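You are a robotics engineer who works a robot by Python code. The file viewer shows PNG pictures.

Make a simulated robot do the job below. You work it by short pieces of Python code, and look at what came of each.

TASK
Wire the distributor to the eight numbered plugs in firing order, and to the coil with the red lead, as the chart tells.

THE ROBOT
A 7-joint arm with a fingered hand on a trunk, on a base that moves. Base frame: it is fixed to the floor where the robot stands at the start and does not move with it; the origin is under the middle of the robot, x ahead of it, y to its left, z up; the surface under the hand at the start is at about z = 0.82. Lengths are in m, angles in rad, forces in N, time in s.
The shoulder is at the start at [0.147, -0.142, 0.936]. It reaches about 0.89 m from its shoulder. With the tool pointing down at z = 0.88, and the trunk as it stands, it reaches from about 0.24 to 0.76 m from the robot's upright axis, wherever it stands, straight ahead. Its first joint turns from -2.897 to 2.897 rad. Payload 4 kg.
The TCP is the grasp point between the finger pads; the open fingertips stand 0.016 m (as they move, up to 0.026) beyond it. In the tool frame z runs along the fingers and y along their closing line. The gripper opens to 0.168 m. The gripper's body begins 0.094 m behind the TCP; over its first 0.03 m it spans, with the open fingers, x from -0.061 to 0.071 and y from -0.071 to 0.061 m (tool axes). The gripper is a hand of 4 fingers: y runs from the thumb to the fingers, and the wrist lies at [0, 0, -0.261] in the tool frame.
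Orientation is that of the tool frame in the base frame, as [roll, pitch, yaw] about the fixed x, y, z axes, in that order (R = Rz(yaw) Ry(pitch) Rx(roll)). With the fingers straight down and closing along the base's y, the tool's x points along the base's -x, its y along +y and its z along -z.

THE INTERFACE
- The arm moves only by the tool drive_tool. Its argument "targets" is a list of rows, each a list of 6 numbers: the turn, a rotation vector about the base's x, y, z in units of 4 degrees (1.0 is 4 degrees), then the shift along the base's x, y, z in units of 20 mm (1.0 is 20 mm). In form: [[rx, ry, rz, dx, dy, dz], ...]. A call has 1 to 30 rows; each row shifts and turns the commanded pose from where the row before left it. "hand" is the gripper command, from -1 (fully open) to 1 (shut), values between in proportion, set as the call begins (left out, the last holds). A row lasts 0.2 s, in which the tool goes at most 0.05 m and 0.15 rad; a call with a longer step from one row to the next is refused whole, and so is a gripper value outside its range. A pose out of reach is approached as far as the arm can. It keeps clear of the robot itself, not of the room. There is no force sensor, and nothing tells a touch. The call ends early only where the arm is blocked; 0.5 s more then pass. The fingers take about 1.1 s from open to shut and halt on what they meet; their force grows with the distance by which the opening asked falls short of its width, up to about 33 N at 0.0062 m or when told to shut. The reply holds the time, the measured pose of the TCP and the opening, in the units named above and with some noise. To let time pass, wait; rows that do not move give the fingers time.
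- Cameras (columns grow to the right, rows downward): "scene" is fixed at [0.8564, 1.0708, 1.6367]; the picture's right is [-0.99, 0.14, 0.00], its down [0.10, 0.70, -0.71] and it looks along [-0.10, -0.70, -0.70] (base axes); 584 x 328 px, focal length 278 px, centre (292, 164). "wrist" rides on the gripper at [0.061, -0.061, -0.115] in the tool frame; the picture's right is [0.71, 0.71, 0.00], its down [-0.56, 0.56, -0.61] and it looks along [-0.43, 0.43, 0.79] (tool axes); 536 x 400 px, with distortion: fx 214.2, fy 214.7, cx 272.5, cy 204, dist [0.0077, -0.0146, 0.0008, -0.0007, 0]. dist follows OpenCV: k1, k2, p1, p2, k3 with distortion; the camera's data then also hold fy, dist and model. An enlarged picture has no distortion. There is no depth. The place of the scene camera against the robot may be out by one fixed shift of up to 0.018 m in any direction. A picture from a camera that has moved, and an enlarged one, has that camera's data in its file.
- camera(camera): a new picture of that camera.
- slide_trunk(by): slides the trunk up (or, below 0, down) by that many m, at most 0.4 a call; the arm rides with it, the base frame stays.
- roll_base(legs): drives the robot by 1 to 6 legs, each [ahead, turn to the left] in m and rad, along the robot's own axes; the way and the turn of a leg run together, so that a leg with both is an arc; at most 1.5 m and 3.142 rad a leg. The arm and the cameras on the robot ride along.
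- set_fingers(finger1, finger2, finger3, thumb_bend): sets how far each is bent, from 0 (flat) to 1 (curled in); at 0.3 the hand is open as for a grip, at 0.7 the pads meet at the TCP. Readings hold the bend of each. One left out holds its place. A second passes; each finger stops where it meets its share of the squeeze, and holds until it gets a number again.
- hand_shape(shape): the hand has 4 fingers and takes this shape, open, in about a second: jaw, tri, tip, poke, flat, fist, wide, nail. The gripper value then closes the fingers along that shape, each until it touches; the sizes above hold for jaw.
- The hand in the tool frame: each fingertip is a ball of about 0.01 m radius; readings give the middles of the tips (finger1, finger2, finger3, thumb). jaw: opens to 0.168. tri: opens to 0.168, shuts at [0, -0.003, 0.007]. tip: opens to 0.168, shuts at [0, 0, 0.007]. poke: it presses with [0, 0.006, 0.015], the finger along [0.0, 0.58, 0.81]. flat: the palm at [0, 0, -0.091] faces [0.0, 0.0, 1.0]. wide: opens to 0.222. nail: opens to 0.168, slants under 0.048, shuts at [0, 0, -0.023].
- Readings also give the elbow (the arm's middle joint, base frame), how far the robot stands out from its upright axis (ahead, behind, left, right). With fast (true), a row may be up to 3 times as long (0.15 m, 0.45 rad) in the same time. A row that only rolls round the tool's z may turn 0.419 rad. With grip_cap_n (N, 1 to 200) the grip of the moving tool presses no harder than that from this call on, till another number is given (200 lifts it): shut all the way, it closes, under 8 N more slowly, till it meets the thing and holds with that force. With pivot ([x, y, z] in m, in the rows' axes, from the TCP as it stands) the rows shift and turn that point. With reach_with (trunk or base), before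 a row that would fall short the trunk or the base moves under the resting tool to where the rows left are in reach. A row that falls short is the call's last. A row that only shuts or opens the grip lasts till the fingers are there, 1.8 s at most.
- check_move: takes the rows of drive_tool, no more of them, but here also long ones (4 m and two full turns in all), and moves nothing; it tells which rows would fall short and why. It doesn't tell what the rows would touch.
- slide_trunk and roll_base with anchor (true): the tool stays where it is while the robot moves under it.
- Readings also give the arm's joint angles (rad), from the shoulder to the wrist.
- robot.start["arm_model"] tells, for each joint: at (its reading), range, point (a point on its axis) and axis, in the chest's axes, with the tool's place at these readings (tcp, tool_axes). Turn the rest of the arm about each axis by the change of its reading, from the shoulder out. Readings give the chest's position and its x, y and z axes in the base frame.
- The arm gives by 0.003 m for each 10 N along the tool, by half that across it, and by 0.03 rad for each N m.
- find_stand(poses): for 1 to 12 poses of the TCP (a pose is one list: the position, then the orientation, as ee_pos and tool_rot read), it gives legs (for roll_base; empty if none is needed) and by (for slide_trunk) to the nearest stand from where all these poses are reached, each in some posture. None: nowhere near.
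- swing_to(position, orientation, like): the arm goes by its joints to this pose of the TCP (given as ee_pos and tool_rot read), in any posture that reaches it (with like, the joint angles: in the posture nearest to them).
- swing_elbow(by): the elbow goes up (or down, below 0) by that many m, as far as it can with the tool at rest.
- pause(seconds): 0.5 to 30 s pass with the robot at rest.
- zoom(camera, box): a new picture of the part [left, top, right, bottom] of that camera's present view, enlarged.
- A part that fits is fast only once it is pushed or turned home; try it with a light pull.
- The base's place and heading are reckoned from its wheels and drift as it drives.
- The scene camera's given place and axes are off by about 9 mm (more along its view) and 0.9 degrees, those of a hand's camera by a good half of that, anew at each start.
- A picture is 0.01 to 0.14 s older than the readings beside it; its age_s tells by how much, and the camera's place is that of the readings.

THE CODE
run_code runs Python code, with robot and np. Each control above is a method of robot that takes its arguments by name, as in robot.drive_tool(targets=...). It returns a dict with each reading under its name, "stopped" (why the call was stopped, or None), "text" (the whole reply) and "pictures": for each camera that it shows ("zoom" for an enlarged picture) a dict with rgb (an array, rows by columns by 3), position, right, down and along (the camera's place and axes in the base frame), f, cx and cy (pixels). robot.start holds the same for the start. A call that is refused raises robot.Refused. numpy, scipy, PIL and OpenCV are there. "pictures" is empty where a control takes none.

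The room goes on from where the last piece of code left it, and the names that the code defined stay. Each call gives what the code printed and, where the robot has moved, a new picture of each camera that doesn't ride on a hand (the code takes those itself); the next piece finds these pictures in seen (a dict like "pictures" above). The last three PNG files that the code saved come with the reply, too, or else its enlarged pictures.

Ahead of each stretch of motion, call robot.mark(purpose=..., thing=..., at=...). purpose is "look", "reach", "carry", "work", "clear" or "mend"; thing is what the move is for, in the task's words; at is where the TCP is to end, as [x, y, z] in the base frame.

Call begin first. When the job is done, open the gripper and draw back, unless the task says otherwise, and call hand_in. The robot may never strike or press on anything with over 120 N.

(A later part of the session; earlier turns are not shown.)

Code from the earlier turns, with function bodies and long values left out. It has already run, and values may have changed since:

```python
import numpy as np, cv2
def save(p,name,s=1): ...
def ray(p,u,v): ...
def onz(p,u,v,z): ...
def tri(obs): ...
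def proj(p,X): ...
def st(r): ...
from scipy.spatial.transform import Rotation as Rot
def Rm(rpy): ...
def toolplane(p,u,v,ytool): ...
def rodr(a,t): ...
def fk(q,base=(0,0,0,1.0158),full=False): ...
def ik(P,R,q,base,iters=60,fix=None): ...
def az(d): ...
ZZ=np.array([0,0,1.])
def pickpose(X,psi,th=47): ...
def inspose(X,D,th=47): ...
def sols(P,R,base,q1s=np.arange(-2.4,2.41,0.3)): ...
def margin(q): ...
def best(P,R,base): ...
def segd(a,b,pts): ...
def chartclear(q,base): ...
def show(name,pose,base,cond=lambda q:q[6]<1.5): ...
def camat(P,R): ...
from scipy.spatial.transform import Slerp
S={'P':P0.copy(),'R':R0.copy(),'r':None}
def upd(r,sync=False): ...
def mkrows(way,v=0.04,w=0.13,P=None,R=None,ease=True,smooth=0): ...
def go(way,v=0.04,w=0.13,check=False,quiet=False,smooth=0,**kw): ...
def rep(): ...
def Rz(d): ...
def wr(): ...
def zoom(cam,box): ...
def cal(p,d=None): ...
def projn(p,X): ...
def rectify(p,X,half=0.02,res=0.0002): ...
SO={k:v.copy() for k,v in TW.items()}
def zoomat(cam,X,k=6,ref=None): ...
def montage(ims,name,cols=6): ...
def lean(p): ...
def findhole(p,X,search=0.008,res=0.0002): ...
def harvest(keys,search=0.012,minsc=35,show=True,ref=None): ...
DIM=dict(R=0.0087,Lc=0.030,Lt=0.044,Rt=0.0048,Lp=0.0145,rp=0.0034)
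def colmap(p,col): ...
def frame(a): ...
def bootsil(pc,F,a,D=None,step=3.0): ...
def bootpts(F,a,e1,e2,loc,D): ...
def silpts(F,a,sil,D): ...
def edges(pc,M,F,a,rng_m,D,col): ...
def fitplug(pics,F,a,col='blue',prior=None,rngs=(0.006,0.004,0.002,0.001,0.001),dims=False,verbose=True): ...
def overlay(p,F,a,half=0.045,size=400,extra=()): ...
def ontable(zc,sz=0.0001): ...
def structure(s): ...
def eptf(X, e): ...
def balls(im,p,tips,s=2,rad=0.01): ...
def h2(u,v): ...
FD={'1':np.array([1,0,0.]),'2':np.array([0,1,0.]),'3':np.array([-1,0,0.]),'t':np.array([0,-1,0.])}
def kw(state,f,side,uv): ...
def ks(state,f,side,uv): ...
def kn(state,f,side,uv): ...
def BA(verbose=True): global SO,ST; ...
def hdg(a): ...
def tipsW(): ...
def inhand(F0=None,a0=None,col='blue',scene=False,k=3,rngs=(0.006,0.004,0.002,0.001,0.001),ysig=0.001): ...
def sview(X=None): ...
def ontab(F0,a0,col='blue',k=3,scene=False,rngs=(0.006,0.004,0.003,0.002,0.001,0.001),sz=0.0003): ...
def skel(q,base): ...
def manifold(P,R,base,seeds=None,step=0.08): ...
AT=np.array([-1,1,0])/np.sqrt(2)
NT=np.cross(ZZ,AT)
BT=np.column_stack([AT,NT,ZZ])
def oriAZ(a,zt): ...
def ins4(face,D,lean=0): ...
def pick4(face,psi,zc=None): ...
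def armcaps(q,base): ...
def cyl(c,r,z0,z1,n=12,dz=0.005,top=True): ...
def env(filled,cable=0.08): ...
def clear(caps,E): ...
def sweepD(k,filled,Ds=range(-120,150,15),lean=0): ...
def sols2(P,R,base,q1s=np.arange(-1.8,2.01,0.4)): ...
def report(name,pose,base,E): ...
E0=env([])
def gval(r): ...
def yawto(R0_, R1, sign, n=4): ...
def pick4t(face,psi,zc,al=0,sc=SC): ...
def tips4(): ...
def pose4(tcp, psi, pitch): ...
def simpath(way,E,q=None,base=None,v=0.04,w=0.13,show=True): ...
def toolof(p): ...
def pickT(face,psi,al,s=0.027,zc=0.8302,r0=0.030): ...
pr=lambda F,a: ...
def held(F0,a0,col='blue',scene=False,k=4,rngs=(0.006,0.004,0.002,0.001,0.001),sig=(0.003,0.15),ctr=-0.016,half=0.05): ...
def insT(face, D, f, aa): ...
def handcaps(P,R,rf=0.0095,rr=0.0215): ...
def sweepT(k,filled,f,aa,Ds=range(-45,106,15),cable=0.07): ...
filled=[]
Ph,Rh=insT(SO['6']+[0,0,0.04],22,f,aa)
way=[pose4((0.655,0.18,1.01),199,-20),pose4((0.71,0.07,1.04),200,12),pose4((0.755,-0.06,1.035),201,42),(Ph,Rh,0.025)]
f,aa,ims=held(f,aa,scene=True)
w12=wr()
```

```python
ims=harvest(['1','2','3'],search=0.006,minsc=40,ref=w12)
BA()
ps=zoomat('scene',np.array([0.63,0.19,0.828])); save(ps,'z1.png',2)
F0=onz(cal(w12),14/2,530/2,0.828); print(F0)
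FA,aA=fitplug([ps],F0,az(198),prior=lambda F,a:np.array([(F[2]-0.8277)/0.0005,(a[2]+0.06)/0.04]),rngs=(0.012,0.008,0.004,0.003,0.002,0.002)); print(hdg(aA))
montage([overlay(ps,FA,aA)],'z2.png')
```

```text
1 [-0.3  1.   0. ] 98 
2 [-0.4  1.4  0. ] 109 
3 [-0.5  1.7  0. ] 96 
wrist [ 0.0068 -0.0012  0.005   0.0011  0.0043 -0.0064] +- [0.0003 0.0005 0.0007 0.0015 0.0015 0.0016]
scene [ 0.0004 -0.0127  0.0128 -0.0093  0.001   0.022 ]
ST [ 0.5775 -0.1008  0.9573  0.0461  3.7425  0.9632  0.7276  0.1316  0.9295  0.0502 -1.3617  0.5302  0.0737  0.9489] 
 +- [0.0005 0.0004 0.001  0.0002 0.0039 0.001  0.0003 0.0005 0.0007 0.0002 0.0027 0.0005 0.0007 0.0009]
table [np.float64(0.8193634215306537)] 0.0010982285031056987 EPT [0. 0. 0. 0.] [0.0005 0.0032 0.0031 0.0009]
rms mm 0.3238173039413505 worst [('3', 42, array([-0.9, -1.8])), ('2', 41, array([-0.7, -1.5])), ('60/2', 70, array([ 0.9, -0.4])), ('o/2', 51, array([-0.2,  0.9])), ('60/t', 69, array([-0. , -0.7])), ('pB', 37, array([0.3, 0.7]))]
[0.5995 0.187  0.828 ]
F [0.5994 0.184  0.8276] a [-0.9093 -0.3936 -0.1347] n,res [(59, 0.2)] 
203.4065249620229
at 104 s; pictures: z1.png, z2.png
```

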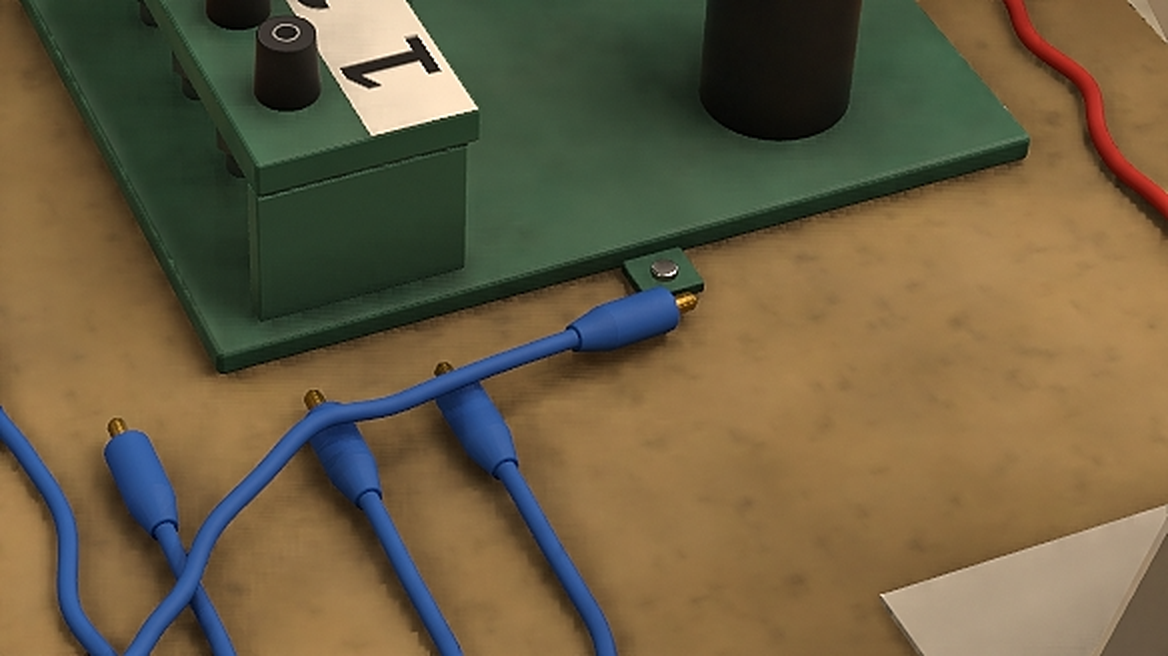

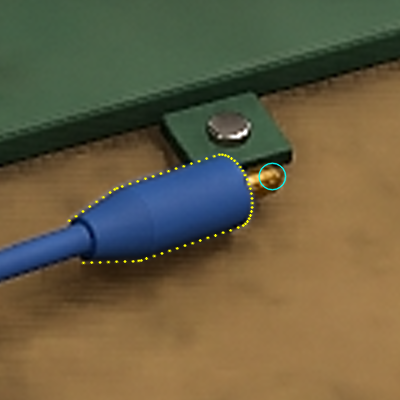

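```python
import inspect
print(AT,NT,BT)
p=robot.camera(camera='scene')['pictures']['scene']
save(p,'sc.png',2)
```

```text
[-0.7071  0.7071  0.    ] [-0.7071 -0.7071  0.    ] [[-0.7071 -0.7071  0.    ]
 [ 0.7071 -0.7071  0.    ]
 [ 0.      0.      1.    ]]
at 104 s; pictures: sc.png
```

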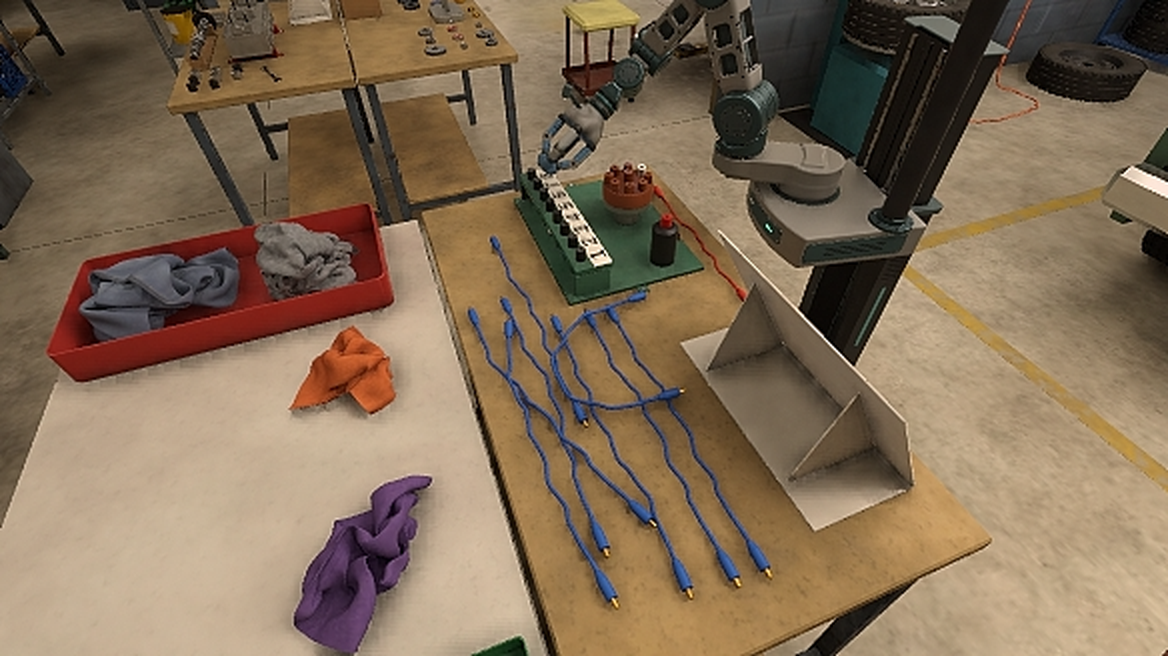

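```python
z=zoom('scene',[255,70,375,170])
save(z,'z.png',1)
print(z['rgb'].shape)
```

```text
(328, 584, 3)
at 104 s; pictures: z.png
```

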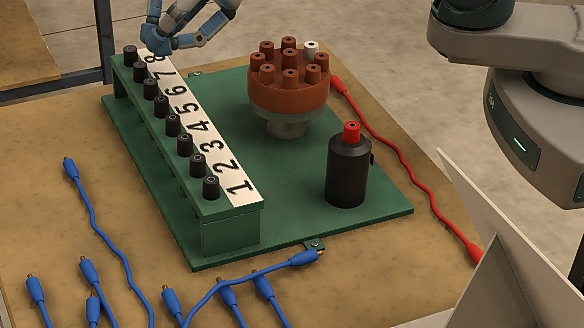

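```python
import time
print(FD, DIM, FA)
ur=(SO['8']-SO['1'])/0.35; ur[2]=0; ur/=np.linalg.norm(ur); vr=np.array([-ur[1],ur[0],0])
def envB(filled=(),cable=0.08):
    pts,names=env(filled,cable); ex=[]
    e0=np.array([0.445,0.121]); e1=np.array([0.671,0.167]); d=(e1-e0)/np.linalg.norm(e1-e0); n=np.array([d[1],-d[0]])
    bd=[tuple(e0+d*a+n*b)+(0.8305,) for a in np.arange(0,0.35,0.004) for b in (0,0.005,0.01,0.02)]
    tab=[(x,y,0.824) for x in np.arange(0.58,0.605,0.004) for y in np.arange(0.15,0.176,0.004)]
    sup=[tuple((SO['1']+ur*-0.032+vr*b)[:2])+(z,) for b in np.arange(-0.055,0.021,0.005) for z in np.arange(0.83,0.906,0.005)]
    return np.concatenate([pts,bd,tab,sup]),names+['board']*len(bd)+['tab']*len(tab)+['sup']*len(sup)
EB=envB()
def pickC(face,psi,al,s=0.037,zc=0.8302,r0=0.025):
    # rear pair of tips (opened to r0) on the table beside the cone, s behind the face
    t=np.radians(al); R=oriAZ(az(psi)*np.cos(t)+ZZ*np.sin(t),-ZZ*np.cos(t)+az(psi)*np.sin(t))
    P=np.array(face)-s*az(psi)-R@(AT*-0.0135+ZZ*0.0065)
    P[2]=zc-(R@(AT*-r0*0.707+ZZ*0.0065))[2]
    return P,R
for al in (25,30,35,40):
  for psi in (203,213):
    P,R=pickC(FA,psi,al)
    caps=handcaps(P,R,0.027,0.027)
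    print(al,psi,sorted([(round(clear([c],EB)[0],4),)+clear([c],EB)[1:] for c in caps])[:3])
    report('  ',(P,R),S['base'],EB)
w=wr(); z=zoomat('wrist',S['Pm'],k=4); save(z,'z.png',1.5); save(w,'w.png',1.5)
```

```text
{'1': array([1., 0., 0.]), '2': array([0., 1., 0.]), '3': array([-1.,  0.,  0.]), 't': array([ 0., -1.,  0.])} {'R': 0.0085, 'Lc': 0.028, 'Lt': 0.0431, 'Rt': 0.00475, 'Lp': 0.0155, 'rp': 0.003} [0.5994 0.184  0.8276]
25 203 [(0.0057, 'tip1', 'board'), (0.0068, 'dist1', 'board'), (0.0082, 'tip2', 'board')]
   q1 [-1.   0.2] best [-0.6   0.25  0.78  1.61  0.06  1.19  2.25] m 0.75 clr 0.125 ('j6', 't1')
25 213 [(0.0094, 'tip2', 'board'), (0.0144, 'prox2', 'plate'), (0.0153, 'tip1', 'board')]
   q1 [-1.   0.2] best [-0.2  -0.35  0.79  1.6   0.03  1.19  2.31] m 0.69 clr 0.118 ('link1', 'coil')
30 203 [(0.0054, 'tip1', 'board'), (0.0064, 'dist1', 'board'), (0.0092, 'prox1', 'sup')]
   q1 [-1.   0.2] best [-0.6   0.25  0.87  1.47  0.09  1.32  2.23] m 0.69 clr 0.122 ('j6', 't1')
30 213 [(0.0103, 'prox2', 'plate'), (0.0122, 'tip2', 'board'), (0.0152, 'tip1', 'board')]
   q1 [-1.   0.2] best [-0.2  -0.35  0.88  1.46  0.04  1.32  2.3 ] m 0.68 clr 0.118 ('link1', 'coil')
35 203 [(0.0051, 'tip1', 'board'), (0.0059, 'dist1', 'board'), (0.0075, 'prox2', 'plate')]
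   q1 [-0.6 -0.2] best [-0.2  -0.13  1.23  0.94 -1.33  1.61 -2.66] m 0.14 clr 0.085 ('j5', 't1')
35 213 [(0.0068, 'prox2', 'plate'), (0.012, 'dist2', 'plate'), (0.0148, 'tip2', 'board')]
   q1 [-0.6 -0.2] best [-0.2  -0.5   1.24  0.92  1.34  1.65  1.12] m 0.13 clr 0.072 ('fore', 'chart')
40 203 [(0.0031, 'prox2', 'plate'), (0.0048, 'tip1', 'board'), (0.0053, 'dist1', 'board')]
   none
40 213 [(0.0039, 'prox2', 'plate'), (0.0071, 'dist2', 'plate'), (0.0151, 'tip1', 'board')]
   q1 [-0.2  0.2] best [-0.2  -0.44  1.15  1.06  0.66  1.64  1.75] m 0.37 clr 0.096 ('fore', 'chart')
at 104 s; pictures: z.png, w.png
```

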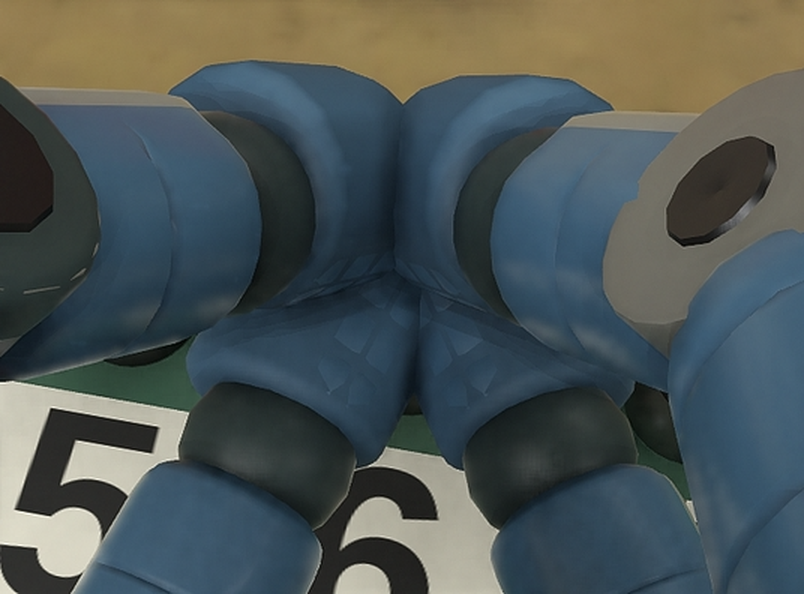

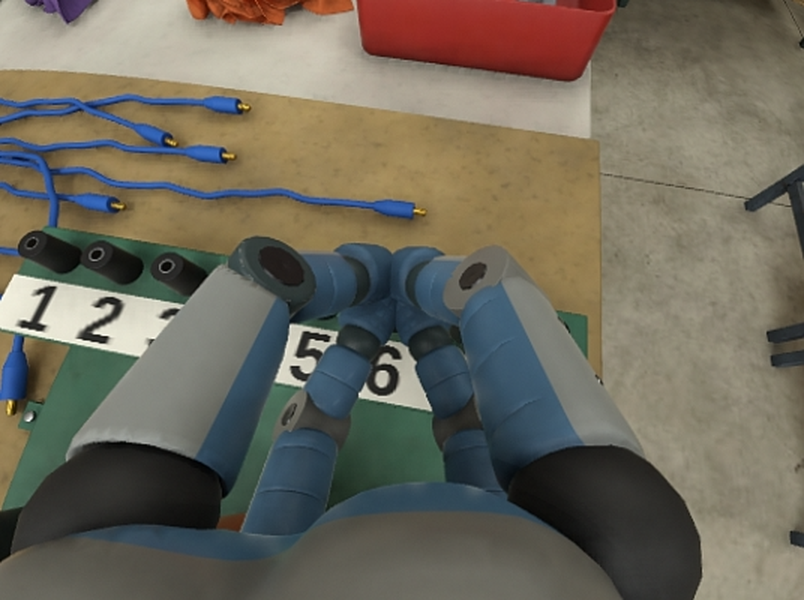

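```python
def sim2(way,E,rf=0.027,rr=0.027,q=None,base=None,v=0.04,w=0.13,P=None,R=None,smooth=0):
    rows,pp,RR=mkrows(way,v/2,w/2,P=P,R=R,smooth=smooth*4); q=S['q'].copy() if q is None else q; base=base or S['base']; wa=(9,); wh=(9,); bad=0; m=9; sk=9
    for P,R in zip(pp[1:],RR[1:].as_matrix()):
        q,ok=ik(P,R,q,base); bad+=not ok; m=min(m,margin(q)); sk=min(sk,skel(q,base).min())
        c=clear(armcaps(q,base),E); 
        if c[0]<wa[0]: wa=(round(c[0],3),)+c[1:]
        c=clear(handcaps(P,R,rf,rr),E)
        if c[0]<wh[0]: wh=(round(c[0],4),)+c[1:]+(P.round(3),)
    print('rows',len(rows)//2,'unreached',bad,'margin %.2f'%m,'skel',sk,'arm',wa,'hand',wh,'q',np.round(q,2))
    return q
Pk,Rk=pickC(FA,207,32)
pre=Pk+np.array([-0.004,0.015,0.05])
Rmid=Slerp([0,1],Rot.from_matrix([S['R'],Rk]))(0.55).as_matrix()
way=[(np.array([0.72,0.06,1.01]),Rmid),(np.array([0.635,0.215,0.97]),Rk),(pre,Rk)]
sim2(way,EB,smooth=1)
sim2(way+[(Pk+[0,0.002,0.015],Rk),(Pk,Rk)],EB)
go(way,check=True,smooth=1)
print(Pk,pre)
```

```text
rows 14 unreached 0 margin 0.18 skel 0.159 arm (0.118, 'link1', 'coil') hand (0.0232, 'prox1', 'plate', array([0.621, 0.212, 0.895])) q [-0.72  0.31  0.84  1.36  0.37  1.49  1.94]
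rows 15 unreached 0 margin 0.19 skel 0.135 arm (0.095, 'fore', 'chart') hand (0.0092, 'tip1', 'board', array([0.625, 0.197, 0.845])) q [-0.88  0.53  1.    1.26  0.46  1.42  1.8 ]
15 every row is in reach
fingertips at the last pose, as now bent (base frame): [[0.626, 0.209, 0.888], [0.616, 0.203, 0.893], [0.613, 0.215, 0.893], [0.622, 0.221, 0.888]]
[0.6252 0.1972 0.8451] [0.6212 0.2122 0.8951]
at 104 s; pictures: scene
```

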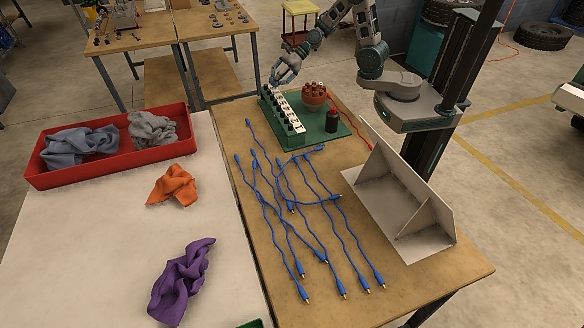

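```python
robot.mark(purpose='mend',thing='first blue lead, dropped plug',at=list(map(float,Pk)))
go(way,smooth=1,hand=gval(0.027),grip_cap_n=200)
print(tips4())
a0=az(203)*np.cos(np.radians(8))-ZZ*np.sin(np.radians(8))
F,a,ov=ontab(FA,a0,scene=True,sz=0.002)
montage(ov,'m.png',2)
w=wr(); save(w,'w.png',1.5)
print(np.degrees(np.arcsin(a[2])))
```

```text
t 107.7 pos [0.6231 0.2145 0.8956] err mm [1.9 2.3 0.5] deg [-0.13  0.17  0.03] q [-0.72  0.28  0.87  1.31  0.44  1.52  1.89] base [0.1215 0.0003 0.002  1.1047] bend [0.62, 0.62, 0.62, 0.62]
r [25.9 26.6 25.7 25.7] z [6.9 7.3 6.9 6.4] lat [0.6 0.  0.1 0.3] zW [0.8802 0.8995 0.8995 0.8804]
F [0.5995 0.1844 0.8299] a [-0.9038 -0.4279 -0.0005] n,res [(58, 0.19), (19, 0.11)] 
heading 205.3 in tool [0.0154 0.0073 0.0741] [-0.6187  0.5769  0.5332]
-0.027591323864630164
at 108 s; pictures: scene, m.png, w.png
```

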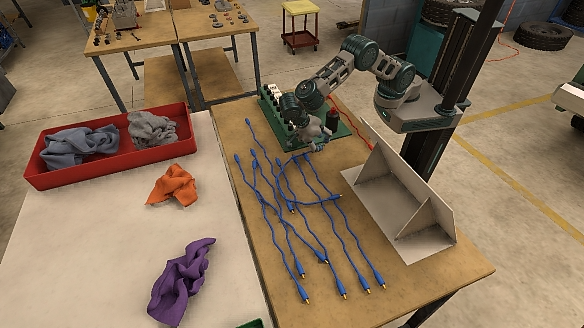

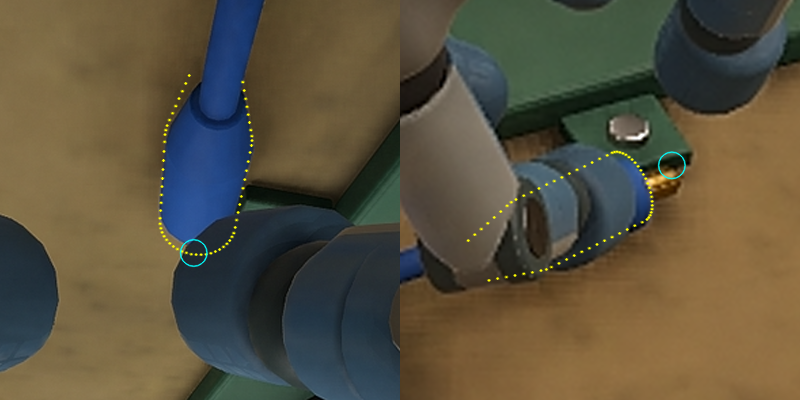

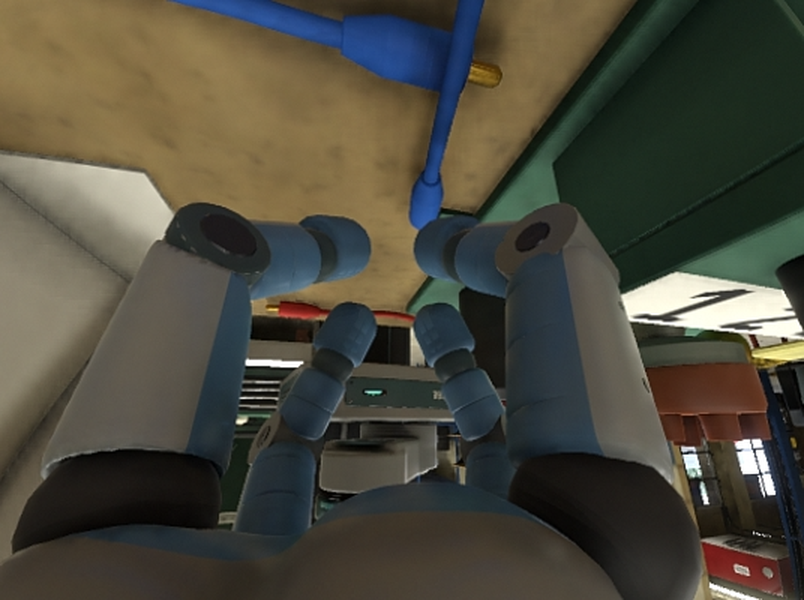

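```python
pics=[zoomat('wrist',FA-0.015*a0,k=4),zoomat('scene',FA)]
def prior(F,a): return np.r_[(F-FA)/0.002,(a-a0)/0.06]
F,a=fitplug(pics,FA,a0,'blue',prior,(0.003,0.002,0.001,0.001))
print(hdg(a),np.degrees(np.arcsin(a[2])))
montage([overlay(p,F,a) for p in pics],'m.png',2)
```

```text
F [0.5994 0.1844 0.8266] a [-0.8964 -0.4104 -0.1675] n,res [(86, 0.04), (22, 0.5)] 
204.59745712706479 -9.642725829693177
at 108 s; pictures: m.png
```

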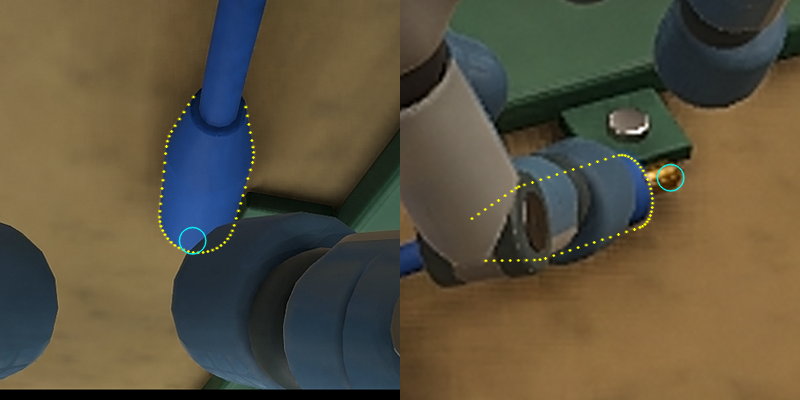

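```python
FA=F.copy(); aA=a.copy()
c=FA-0.035*aA
Pk,Rk=pickC(c+0.035*az(206),206,32,s=0.035,zc=0.8298,r0=0.026)
e=np.array([0.001,0.0012,0])
go([(Pk-e+[0,0.002,0.018],Rk,0.02),(Pk-e,Rk,0.008)])
print(tips4()); print(np.round(tipsW(),4), 'cone',c)
Bm=S['Rm']@BT
f0=Bm.T@(FA-S['Pm']); aa0=Bm.T@aA
f,aa,ov=held(f0,aa0,scene=True)
print(f0,aa0)
montage(ov,'m.png',2)
```

```text
t 109.2 pos [0.6252 0.1956 0.8481] err mm [2.7 1.5 3. ] deg [-0.1   0.1  -0.08] q [-0.74  0.38  0.95  1.34  0.31  1.4   1.97] base [0.1215 0.0003 0.002  1.104 ] bend [0.62, 0.62, 0.62, 0.62]
r [25.7 26.6 25.7 25.7] z [6.3 7.3 6.9 6.4] lat [0.3 0.  0.1 0.3] zW [0.8332 0.8519 0.8519 0.8329]
[[0.6439 0.1842 0.8332]
 [0.6156 0.17   0.8519]
 [0.6001 0.2035 0.8519]
 [0.6283 0.2171 0.8329]] cone [0.6307 0.1988 0.8324]
F [0.6002 0.1844 0.8272] a [-0.8965 -0.4086 -0.1712] n,res [(86, 0.06), (34, 0.3)] 
held: face (along,side,out) mm [13.5  1.5 31.8] skew 1.4 theta 48.2 r [25.7 26.6 25.7 25.7] z [6.3 7.3 6.9 6.4] lat [0.3 0.  0.1 0.3] zW [0.8332 0.8519 0.8519 0.8329]
[0.0124 0.0012 0.0332] [0.7455 0.0229 0.6661]
at 109 s; pictures: scene, m.png
```

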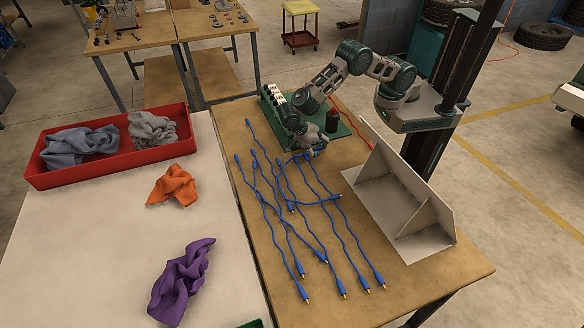

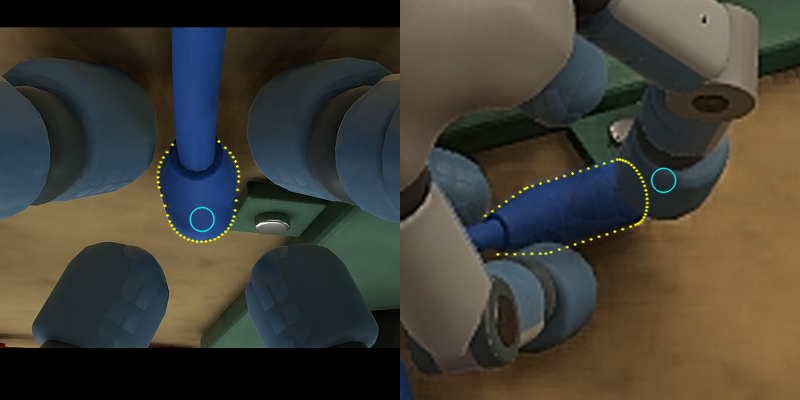

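```python
robot.mark(purpose='reach',thing='first blue lead, near plug',at=list(map(float,S['P'])))
go([(S['P']+az(206)*0.001+[0,0,-0.003],Rk,0.002)],hand=gval(0.021),grip_cap_n=15)
print(tips4())
f,aa,ov=held(f,aa,scene=True)
montage(ov,'m.png',2)
```

```text
t 110.1 pos [0.6236 0.196  0.8445] err mm [2.  2.4 2.4] deg [-0.2   0.02  0.06] q [-0.74  0.39  0.96  1.34  0.3   1.4   1.98] base [0.1215 0.0003 0.002  1.1039] bend [0.66, 0.69, 0.69, 0.65]
r [18.4 14.8 12.8 17.8] z [4.8 3.  3.6 4.7] lat [-0.5  0.5  0.1  0. ] zW [0.8334 0.8474 0.8463 0.8338]
F [0.5937 0.183  0.8216] a [-0.9253 -0.2744 -0.2616] n,res [(15, 0.19), (7, 0.64)] 
held: face (along,side,out) mm [15.4  1.7 34.7] skew 9.2 theta 42.6 r [18.4 14.8 12.8 17.8] z [4.8 3.  3.6 4.7] lat [-0.5  0.5  0.1  0. ] zW [0.8334 0.8474 0.8463 0.8338]
at 110 s; pictures: scene, m.png
```

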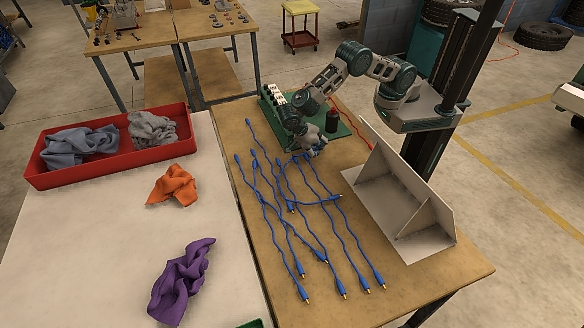

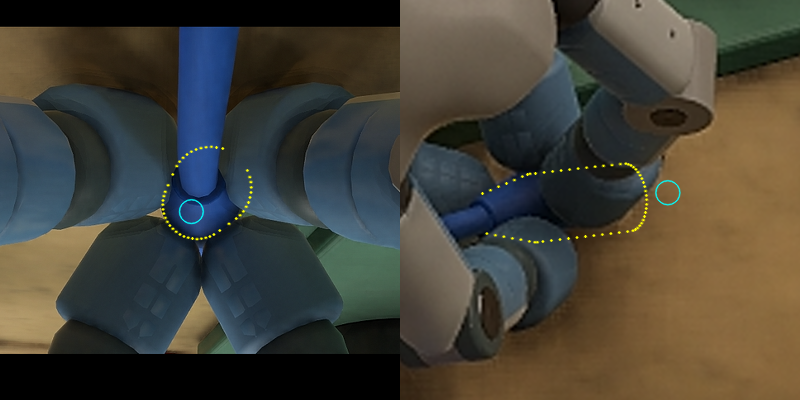

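```python
r=robot.drive_tool(targets=[[0]*6]*4,hand=1.0,grip_cap_n=15); upd(r); print(tips4())
z1=zoomat('wrist',S['Pm'],k=4)
robot.mark(purpose='carry',thing='first blue lead, to plug 6',at=list(map(float,SO['6']+[0,0,0.03])))
go([(S['P']+[0,0.002,0.015],Rk,0.006),(S['P']+[-0.004,0.015,0.05],Rk,0.012)])
print(tips4())
z2=zoomat('wrist',S['Pm'],k=4); z3=zoomat('scene',S['Pm'])
montage([z1['rgb'][:,68:468],z2['rgb'][:,68:468],sview()],'m.png',3)
```

```text
r [18.4 12.7 12.8 17.8] z [4.8 3.  3.6 4.7] lat [-0.5 -0.3  0.1  0. ] zW [0.8337 0.8472 0.8466 0.8341]
t 113.4 pos [0.62   0.2111 0.8918] err mm [ 2.4  2.5 -0.3] deg [-0.2   0.02  0.06] q [-0.73  0.32  0.85  1.35  0.38  1.5   1.95] base [0.1215 0.0003 0.002  1.1039] bend [0.67, 0.69, 0.69, 0.65]
r [18.4 12.  12.8 17.8] z [4.8 3.9 3.6 4.7] lat [-0.5  0.   0.1  0. ] zW [0.8807 0.893  0.8936 0.8811]
at 113 s; pictures: scene, m.png
```

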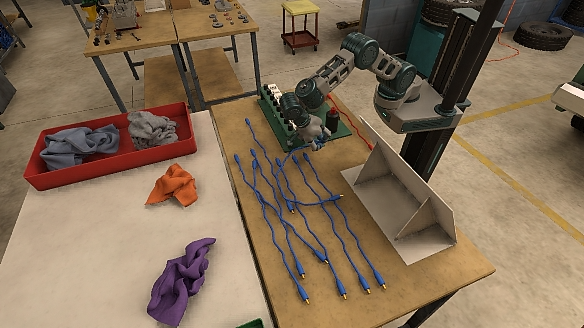

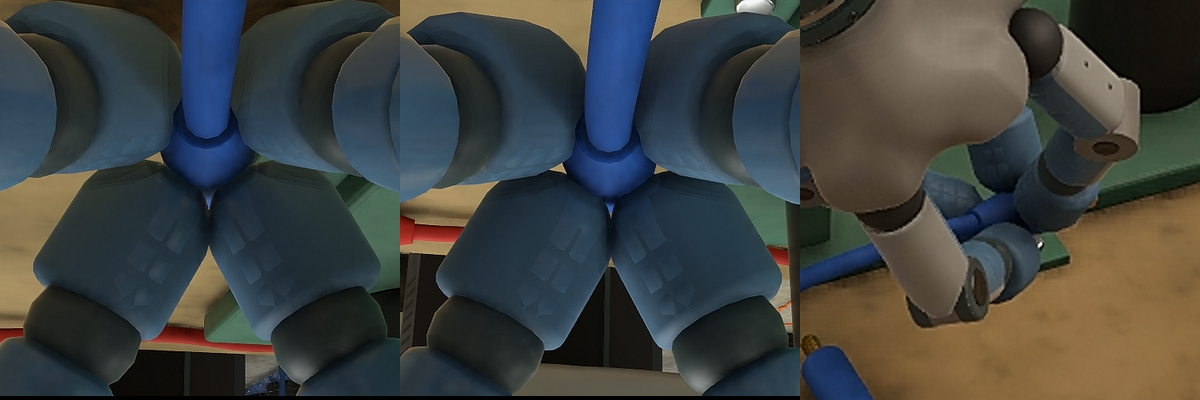

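```python
t=np.radians(46); f=np.array([0.013,0,0.031]); aa=np.array([np.sin(t),0,np.cos(t)])
print(sweepT('6',(),f,aa,range(-30,61,15)))
Ph,Rh=insT(SO['6']+[0,0,0.035],15,f,aa)
sl=Slerp([0,1],Rot.from_matrix([S['R'],Rh]))
way=[(np.array([0.635,0.215,0.985]),sl(0.12).as_matrix(),0.025),(np.array([0.70,0.08,1.03]),sl(0.6).as_matrix(),0.03),(Ph+[0,0.01,0.02],Rh,0.03),(Ph,Rh,0.015)]
sim2(way,EB,0.013,0.018,smooth=1)
go(way,w=0.11,smooth=1)
print(tips4())
z2=zoomat('wrist',S['Pm'],k=4)
montage([z2['rgb'][:,68:468],sview()],'m.png',2)
save(wr(),'w.png',1.5)
```

```text
-30:10(tip2,t6) -15:10(tip3,t6) 0:10(tip2,t6) 15:10(tip2,t6) 30:10(tip3,t6) 45:10(tip2,t6) 60:10(tip2,t6)
rows 12 unreached 0 margin 0.49 skel 0.168 arm (0.12, 'link1', 'coil') hand (0.0287, 'prox1', 'plate', array([0.621, 0.21 , 0.91 ])) q [-0.34  1.23  0.32  2.05 -0.75  0.28  1.61]
t 117.9 pos [ 0.7682 -0.1164  0.9978] err mm [1.3 1.  2.5] deg [0.08 0.05 0.12] q [-0.31  1.17  0.31  2.05 -0.74  0.28  1.63] base [0.1215 0.0003 0.002  1.1039] bend [0.67, 0.7, 0.7, 0.65]
r [18.4 12.8 10.1 16.7] z [4.8 3.6 2.7 5.7] lat [-0.5 -0.2 -0.4 -0.6] zW [1.0041 0.9887 0.991  1.002 ]
at 118 s; pictures: scene, m.png, w.png
```

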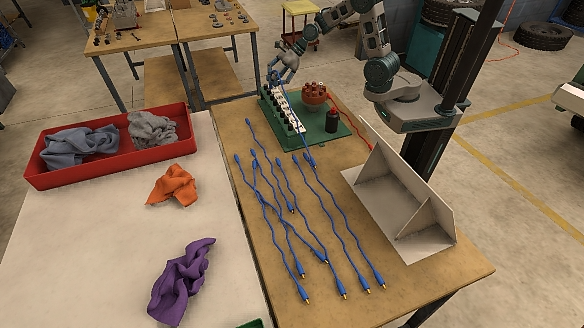

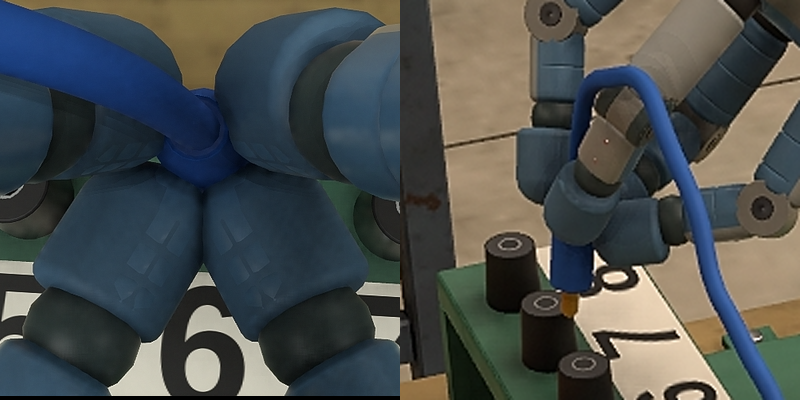

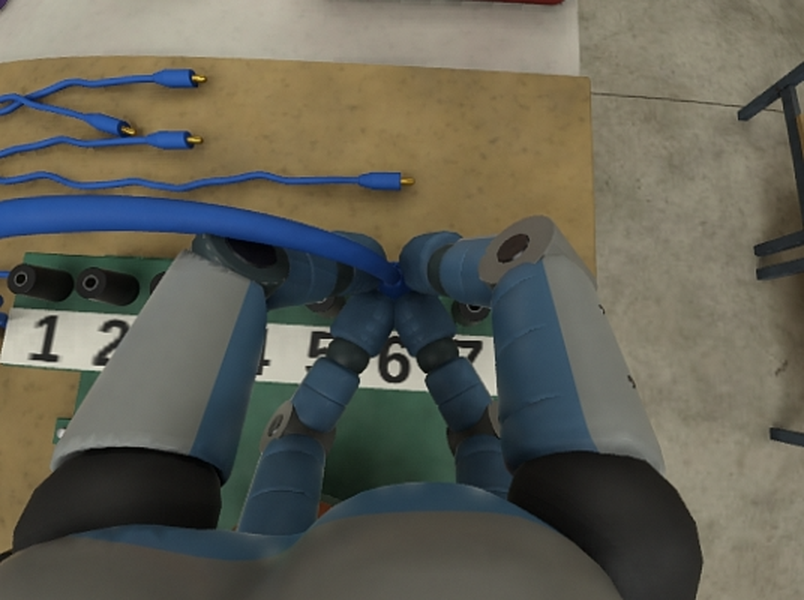

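```python
f1,aa1,ov=held(f,aa,scene=True,k=6,rngs=(0.004,0.003,0.002,0.001,0.001),half=0.035)
montage([cv2.resize(o,None,fx=1.5,fy=1.5) for o in ov],'m.png',2)
```

```text
F [ 0.7823 -0.1146  0.9658] a [ 0.1194 -0.0368 -0.9922] n,res [(18, 0.06), (36, 0.22)] 
held: face (along,side,out) mm [14.3 -2.6 32.9] skew -4.0 theta 40.0 r [18.4 12.8 10.1 16.7] z [4.8 3.6 2.7 5.7] lat [-0.5 -0.2 -0.4 -0.6] zW [1.0041 0.9887 0.991  1.002 ]
at 118 s; pictures: m.png
```

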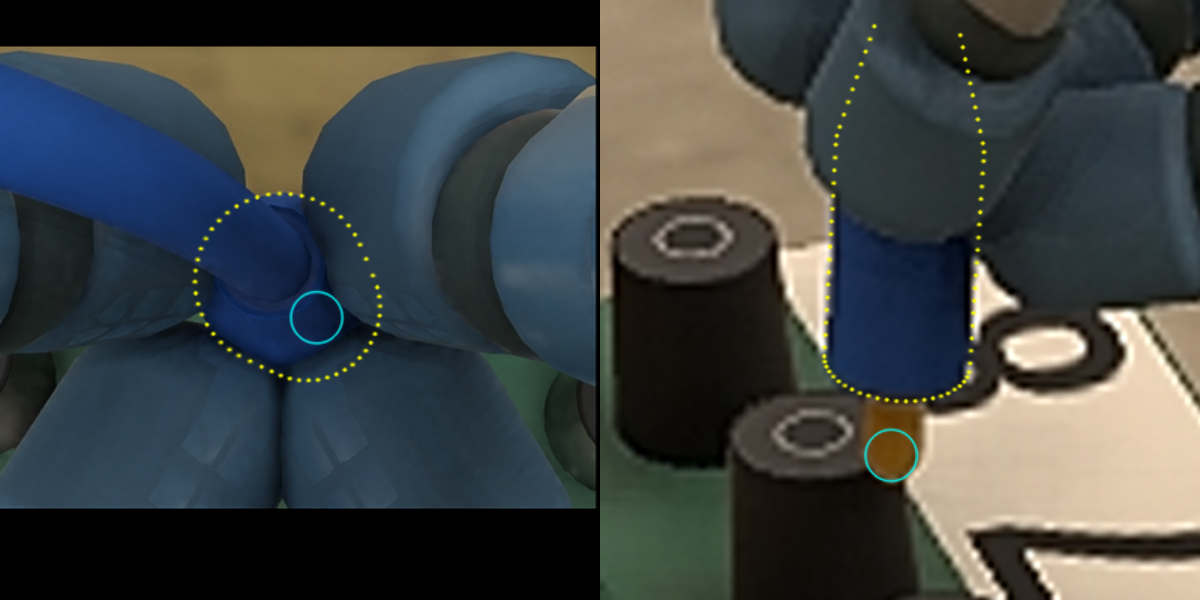

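```python
def unit(v): v=np.array(v,float); return v/np.linalg.norm(v)
f=np.array([0.0143,-0.0022,0.0329]); t=np.radians(40.5); aa=unit([np.sin(t),-0.05,np.cos(t)])
def errP(): return S['Pm']-S['P']
P1,R1=insT(SO['6']+[0,0,0.0175],15,f,aa)
go([(P1-errP(),R1)],v=0.008,w=0.05)
print(tips4(),'resid',np.round((S['Pm']-P1)*1000,1))
def look(k,f,aa,half=0.03,size=600):
    B=S['Rm']@BT; F=S['Pm']+B@f; a=B@aa
    p=zoomat('scene',F); return overlay(p,F,a,half=half,size=size,extra=[SO[k]])
im=look('6',f,aa)
z2=zoomat('wrist',S['Pm'],k=4)
montage([im,cv2.resize(z2['rgb'][:,68:468],(600,600))],'m.png',2)
```

```text
t 119.2 pos [ 0.7702 -0.1144  0.9812] err mm [2.2 2.1 2.3] deg [-0.19  0.1   0.36] q [-0.32  1.12  0.33  2.   -0.64  0.34  1.74] base [0.1215 0.0003 0.002  1.1039] bend [0.67, 0.7, 0.7, 0.65]
r [18.4 12.8 10.1 16.7] z [4.8 3.6 2.7 5.7] lat [-0.5 -0.2 -0.4 -0.6] zW [0.9856 0.9721 0.9751 0.9848] resid [ 0.9  1.2 -0.1]
at 120 s; pictures: scene, m.png
```

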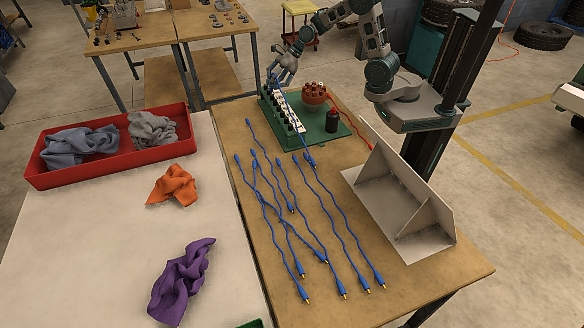

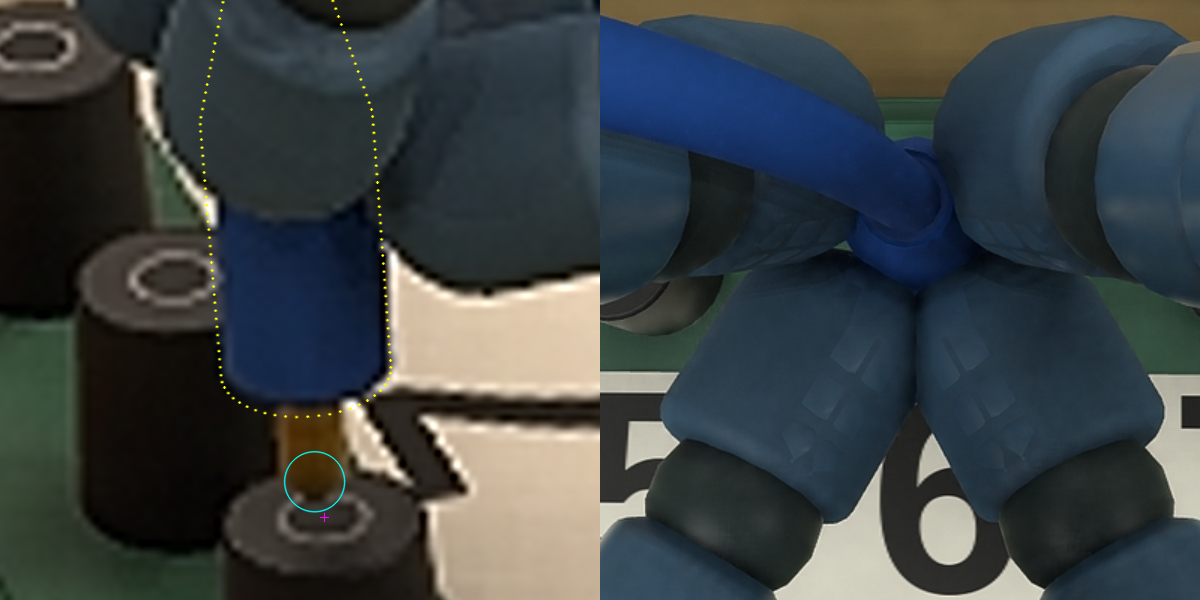

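```python
robot.mark(purpose='work',thing='first blue lead into plug 6',at=list(map(float,P1-[0,0,0.0175])))
P0=S['P'].copy()
go([(P0+[-0.0009,-0.0008,-0.002],R1,0.003),(P0+[-0.0009,-0.0008,-0.010],R1,0.004)])
print(tips4(),'resid',np.round((S['Pm']-P1)*1000,1))
im=look('6',f,aa)
z2=zoomat('wrist',S['Pm'],k=4)
montage([im,cv2.resize(z2['rgb'][:,68:468],(600,600))],'m.png',2)
```

```text
t 121.2 pos [ 0.7688 -0.1149  0.9713] err mm [1.7 2.4 2.4] deg [-0.11 -0.27  0.1 ] q [-0.32  1.12  0.35  2.01 -0.64  0.31  1.72] base [0.1215 0.0003 0.002  1.104 ] bend [0.67, 0.7, 0.71, 0.65]
r [18.4 12.8 10.3 16.7] z [4.8 3.6 2.4 5.7] lat [-0.5 -0.2 -0.3 -0.6] zW [0.9758 0.9622 0.9652 0.975 ] resid [ -0.5   0.7 -10. ]
at 121 s; pictures: scene, m.png
```

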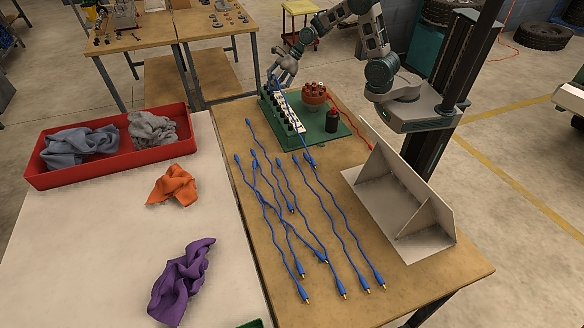

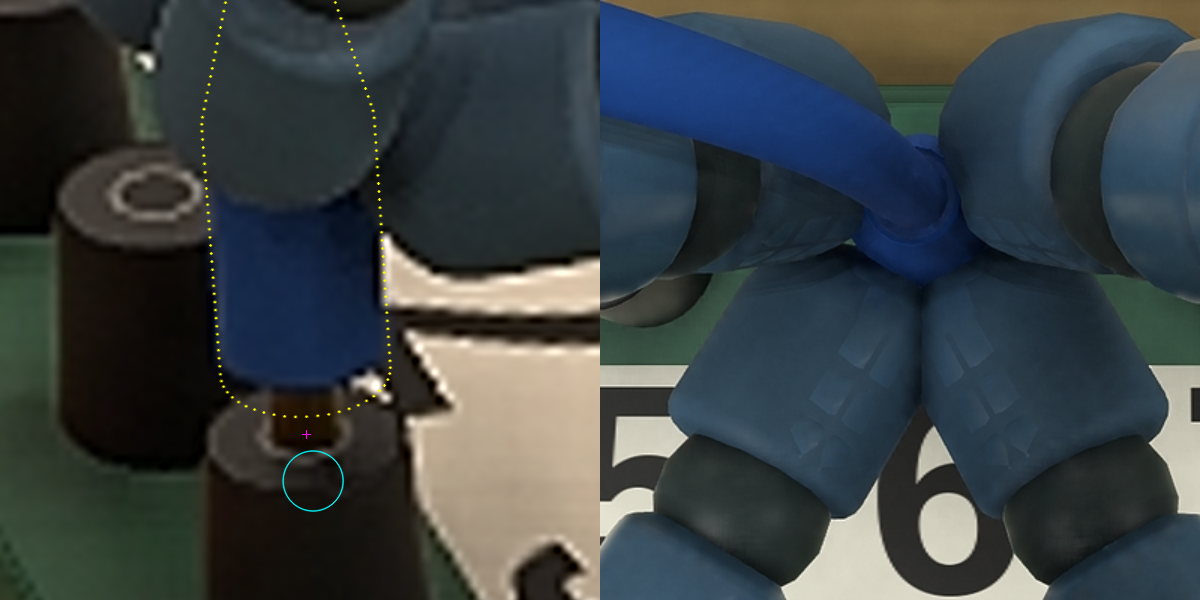

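```python
im0=look('6',f,aa)
go([(S['P']+[0,-0.0004,-0.0105],R1,0.003)])
print(tips4(),'resid',np.round((S['Pm']-P1)*1000,1))
time.sleep(0.3)
im=look('6',f,aa)
z2=zoomat('wrist',S['Pm'],k=4)
montage([im0,im,cv2.resize(z2['rgb'][:,68:468],(600,600))],'m.png',3)
```

```text
t 122.4 pos [ 0.7688 -0.1153  0.9673] err mm [1.7 2.4 8.9] deg [-0.23 -0.71  0.15] q [-0.32  1.12  0.36  2.02 -0.64  0.28  1.7 ] base [0.1215 0.0003 0.002  1.1036] bend [0.67, 0.7, 0.71, 0.65]
r [18.4 11.   9.5 16.7] z [4.8 3.5 1.9 5.7] lat [-0.5  0.5  0.1 -0.6] zW [0.9719 0.9594 0.9617 0.971 ] resid [ -0.5   0.3 -14. ]
at 122 s; pictures: scene, m.png
```

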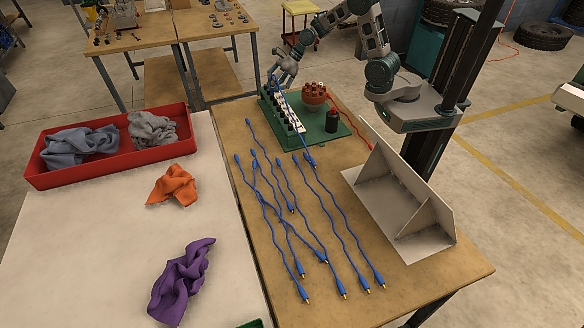

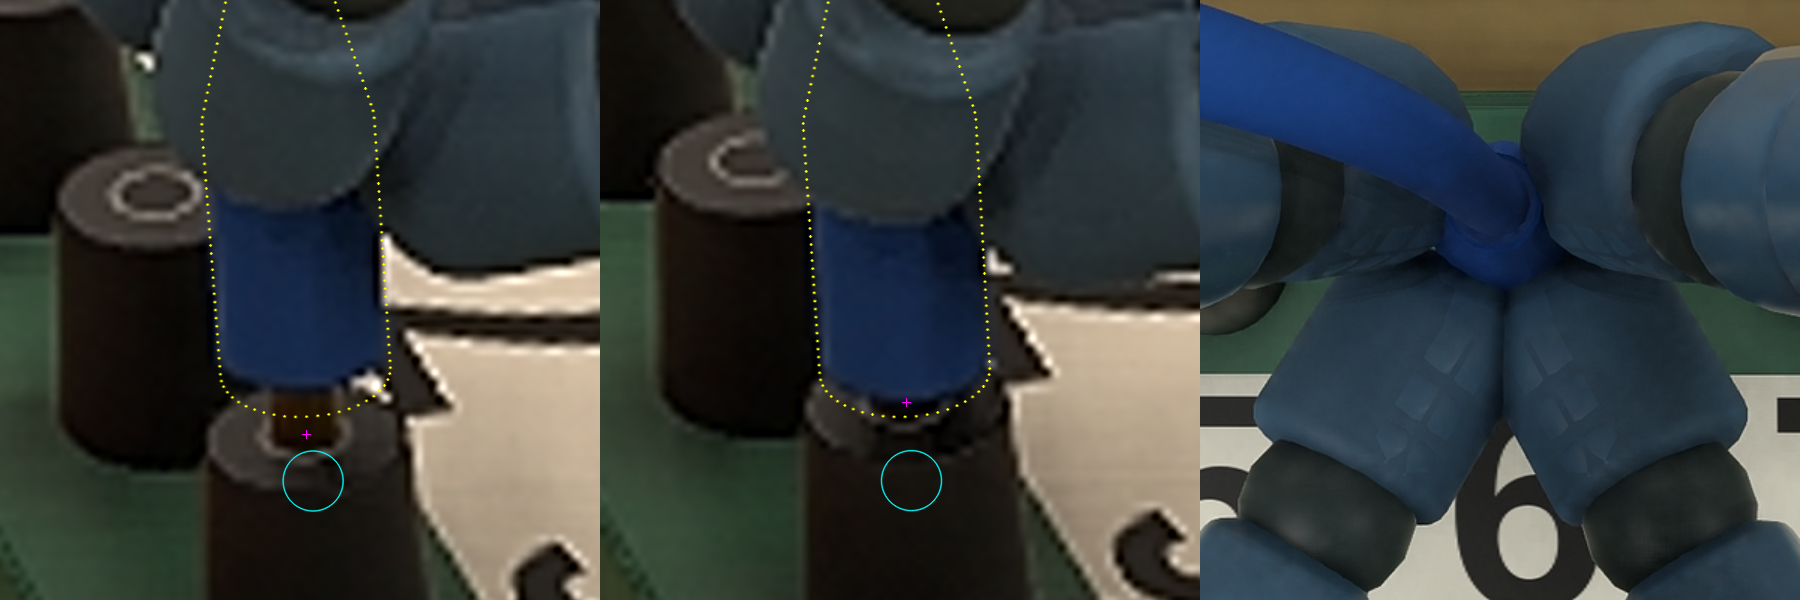

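```python
def stack(cam,X,k=6,n=6):
    ps=[zoomat(cam,X,k=k) for _ in range(n)]; p=dict(ps[0]); p['rgb']=np.mean([q['rgb'].astype(np.float32) for q in ps],0); return p
def crop(p,X,half=0.02,size=600,gam=0.6,marks=()):
    pc=cal(p); ppm=pc['f']/((X-pc['position'])@pc['along']); c=projn(pc,X); s=size/(2*half*ppm)
    A=np.array([[s,0,size/2-s*c[0]],[0,s,size/2-s*c[1]]]); im=cv2.warpAffine(p['rgb'].astype(np.float32),A,(size,size),flags=cv2.INTER_CUBIC)
    im=(255*(np.clip(im,0,255)/255)**gam).astype(np.uint8)
    for Y in marks:
        u=(projn(pc,np.array(Y))-c)*s+size/2; cv2.circle(im,(int(u[0]*8),int(u[1]*8)),6,(255,255,0),-1,cv2.LINE_AA,3)
    return im
def ringpts(X,r,n=36): return [X+r*az(a) for a in np.arange(0,360,360/n)]
p=stack('scene',SO['6'])
montage([crop(p,SO['6']+[0,0,0.005]),crop(p,SO['6']+[0,0,0.005],marks=ringpts(SO['6'],0.0085)+ringpts(SO['6']+[0,0,0.0045],0.0085))],'m.png',2)
r=robot.camera(camera='wrist'); print(r.keys()); print(r['text'][:600])
```

```text
dict_keys(['stopped', 'text', 'taken', 'pictures'])
taken
at 122 s; pictures: m.png
```

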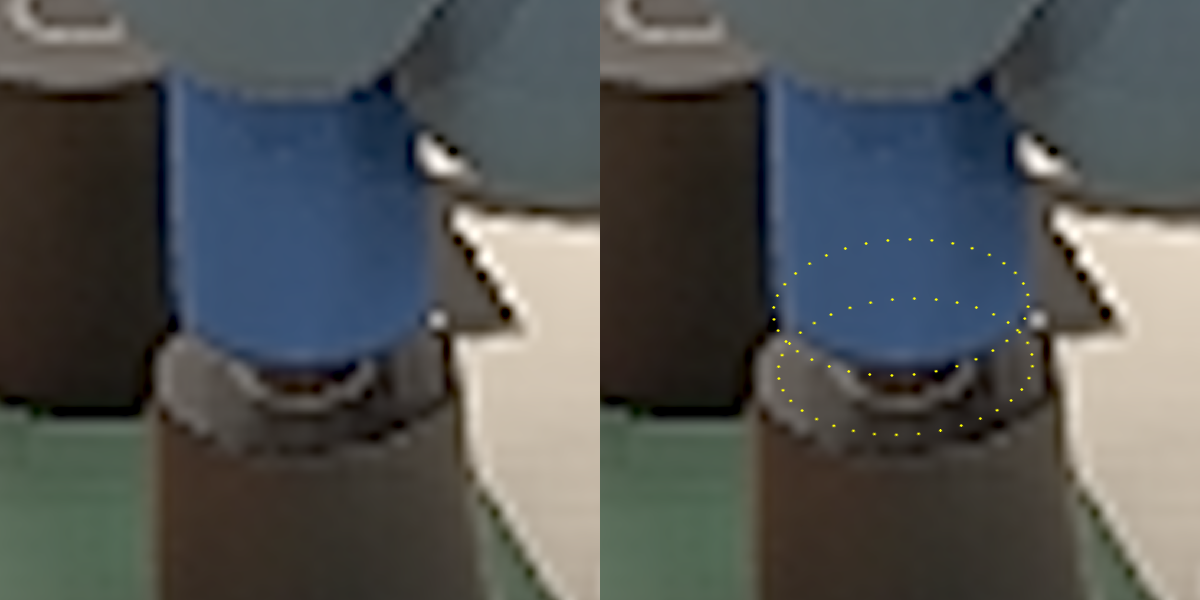

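```python
go([(S['P']+[0,0,-0.0035],R1,0.002)])
print(tips4(),'resid',np.round((S['Pm']-P1)*1000,1))
time.sleep(0.3)
p=stack('scene',SO['6'],n=3)
montage([crop(p,SO['6']+[0,0,0.005]),crop(p,SO['6']+[0,0,0.005],marks=ringpts(SO['6'],0.0085)+ringpts(SO['6']+[0,0,0.0045],0.0085))],'m.png',2)
```

```text
t 123.2 pos [ 0.7684 -0.1146  0.9636] err mm [1.3 3.1 8.7] deg [-0.19 -0.75  0.28] q [-0.33  1.13  0.37  2.03 -0.64  0.27  1.69] base [0.1215 0.0003 0.002  1.1034] bend [0.67, 0.7, 0.71, 0.65]
r [18.4 11.   9.5 16.7] z [4.8 3.5 1.9 5.7] lat [-0.5  0.5  0.1 -0.6] zW [0.9682 0.9557 0.958  0.9673] resid [ -0.9   1.  -17.7]
at 123 s; pictures: scene, m.png
```

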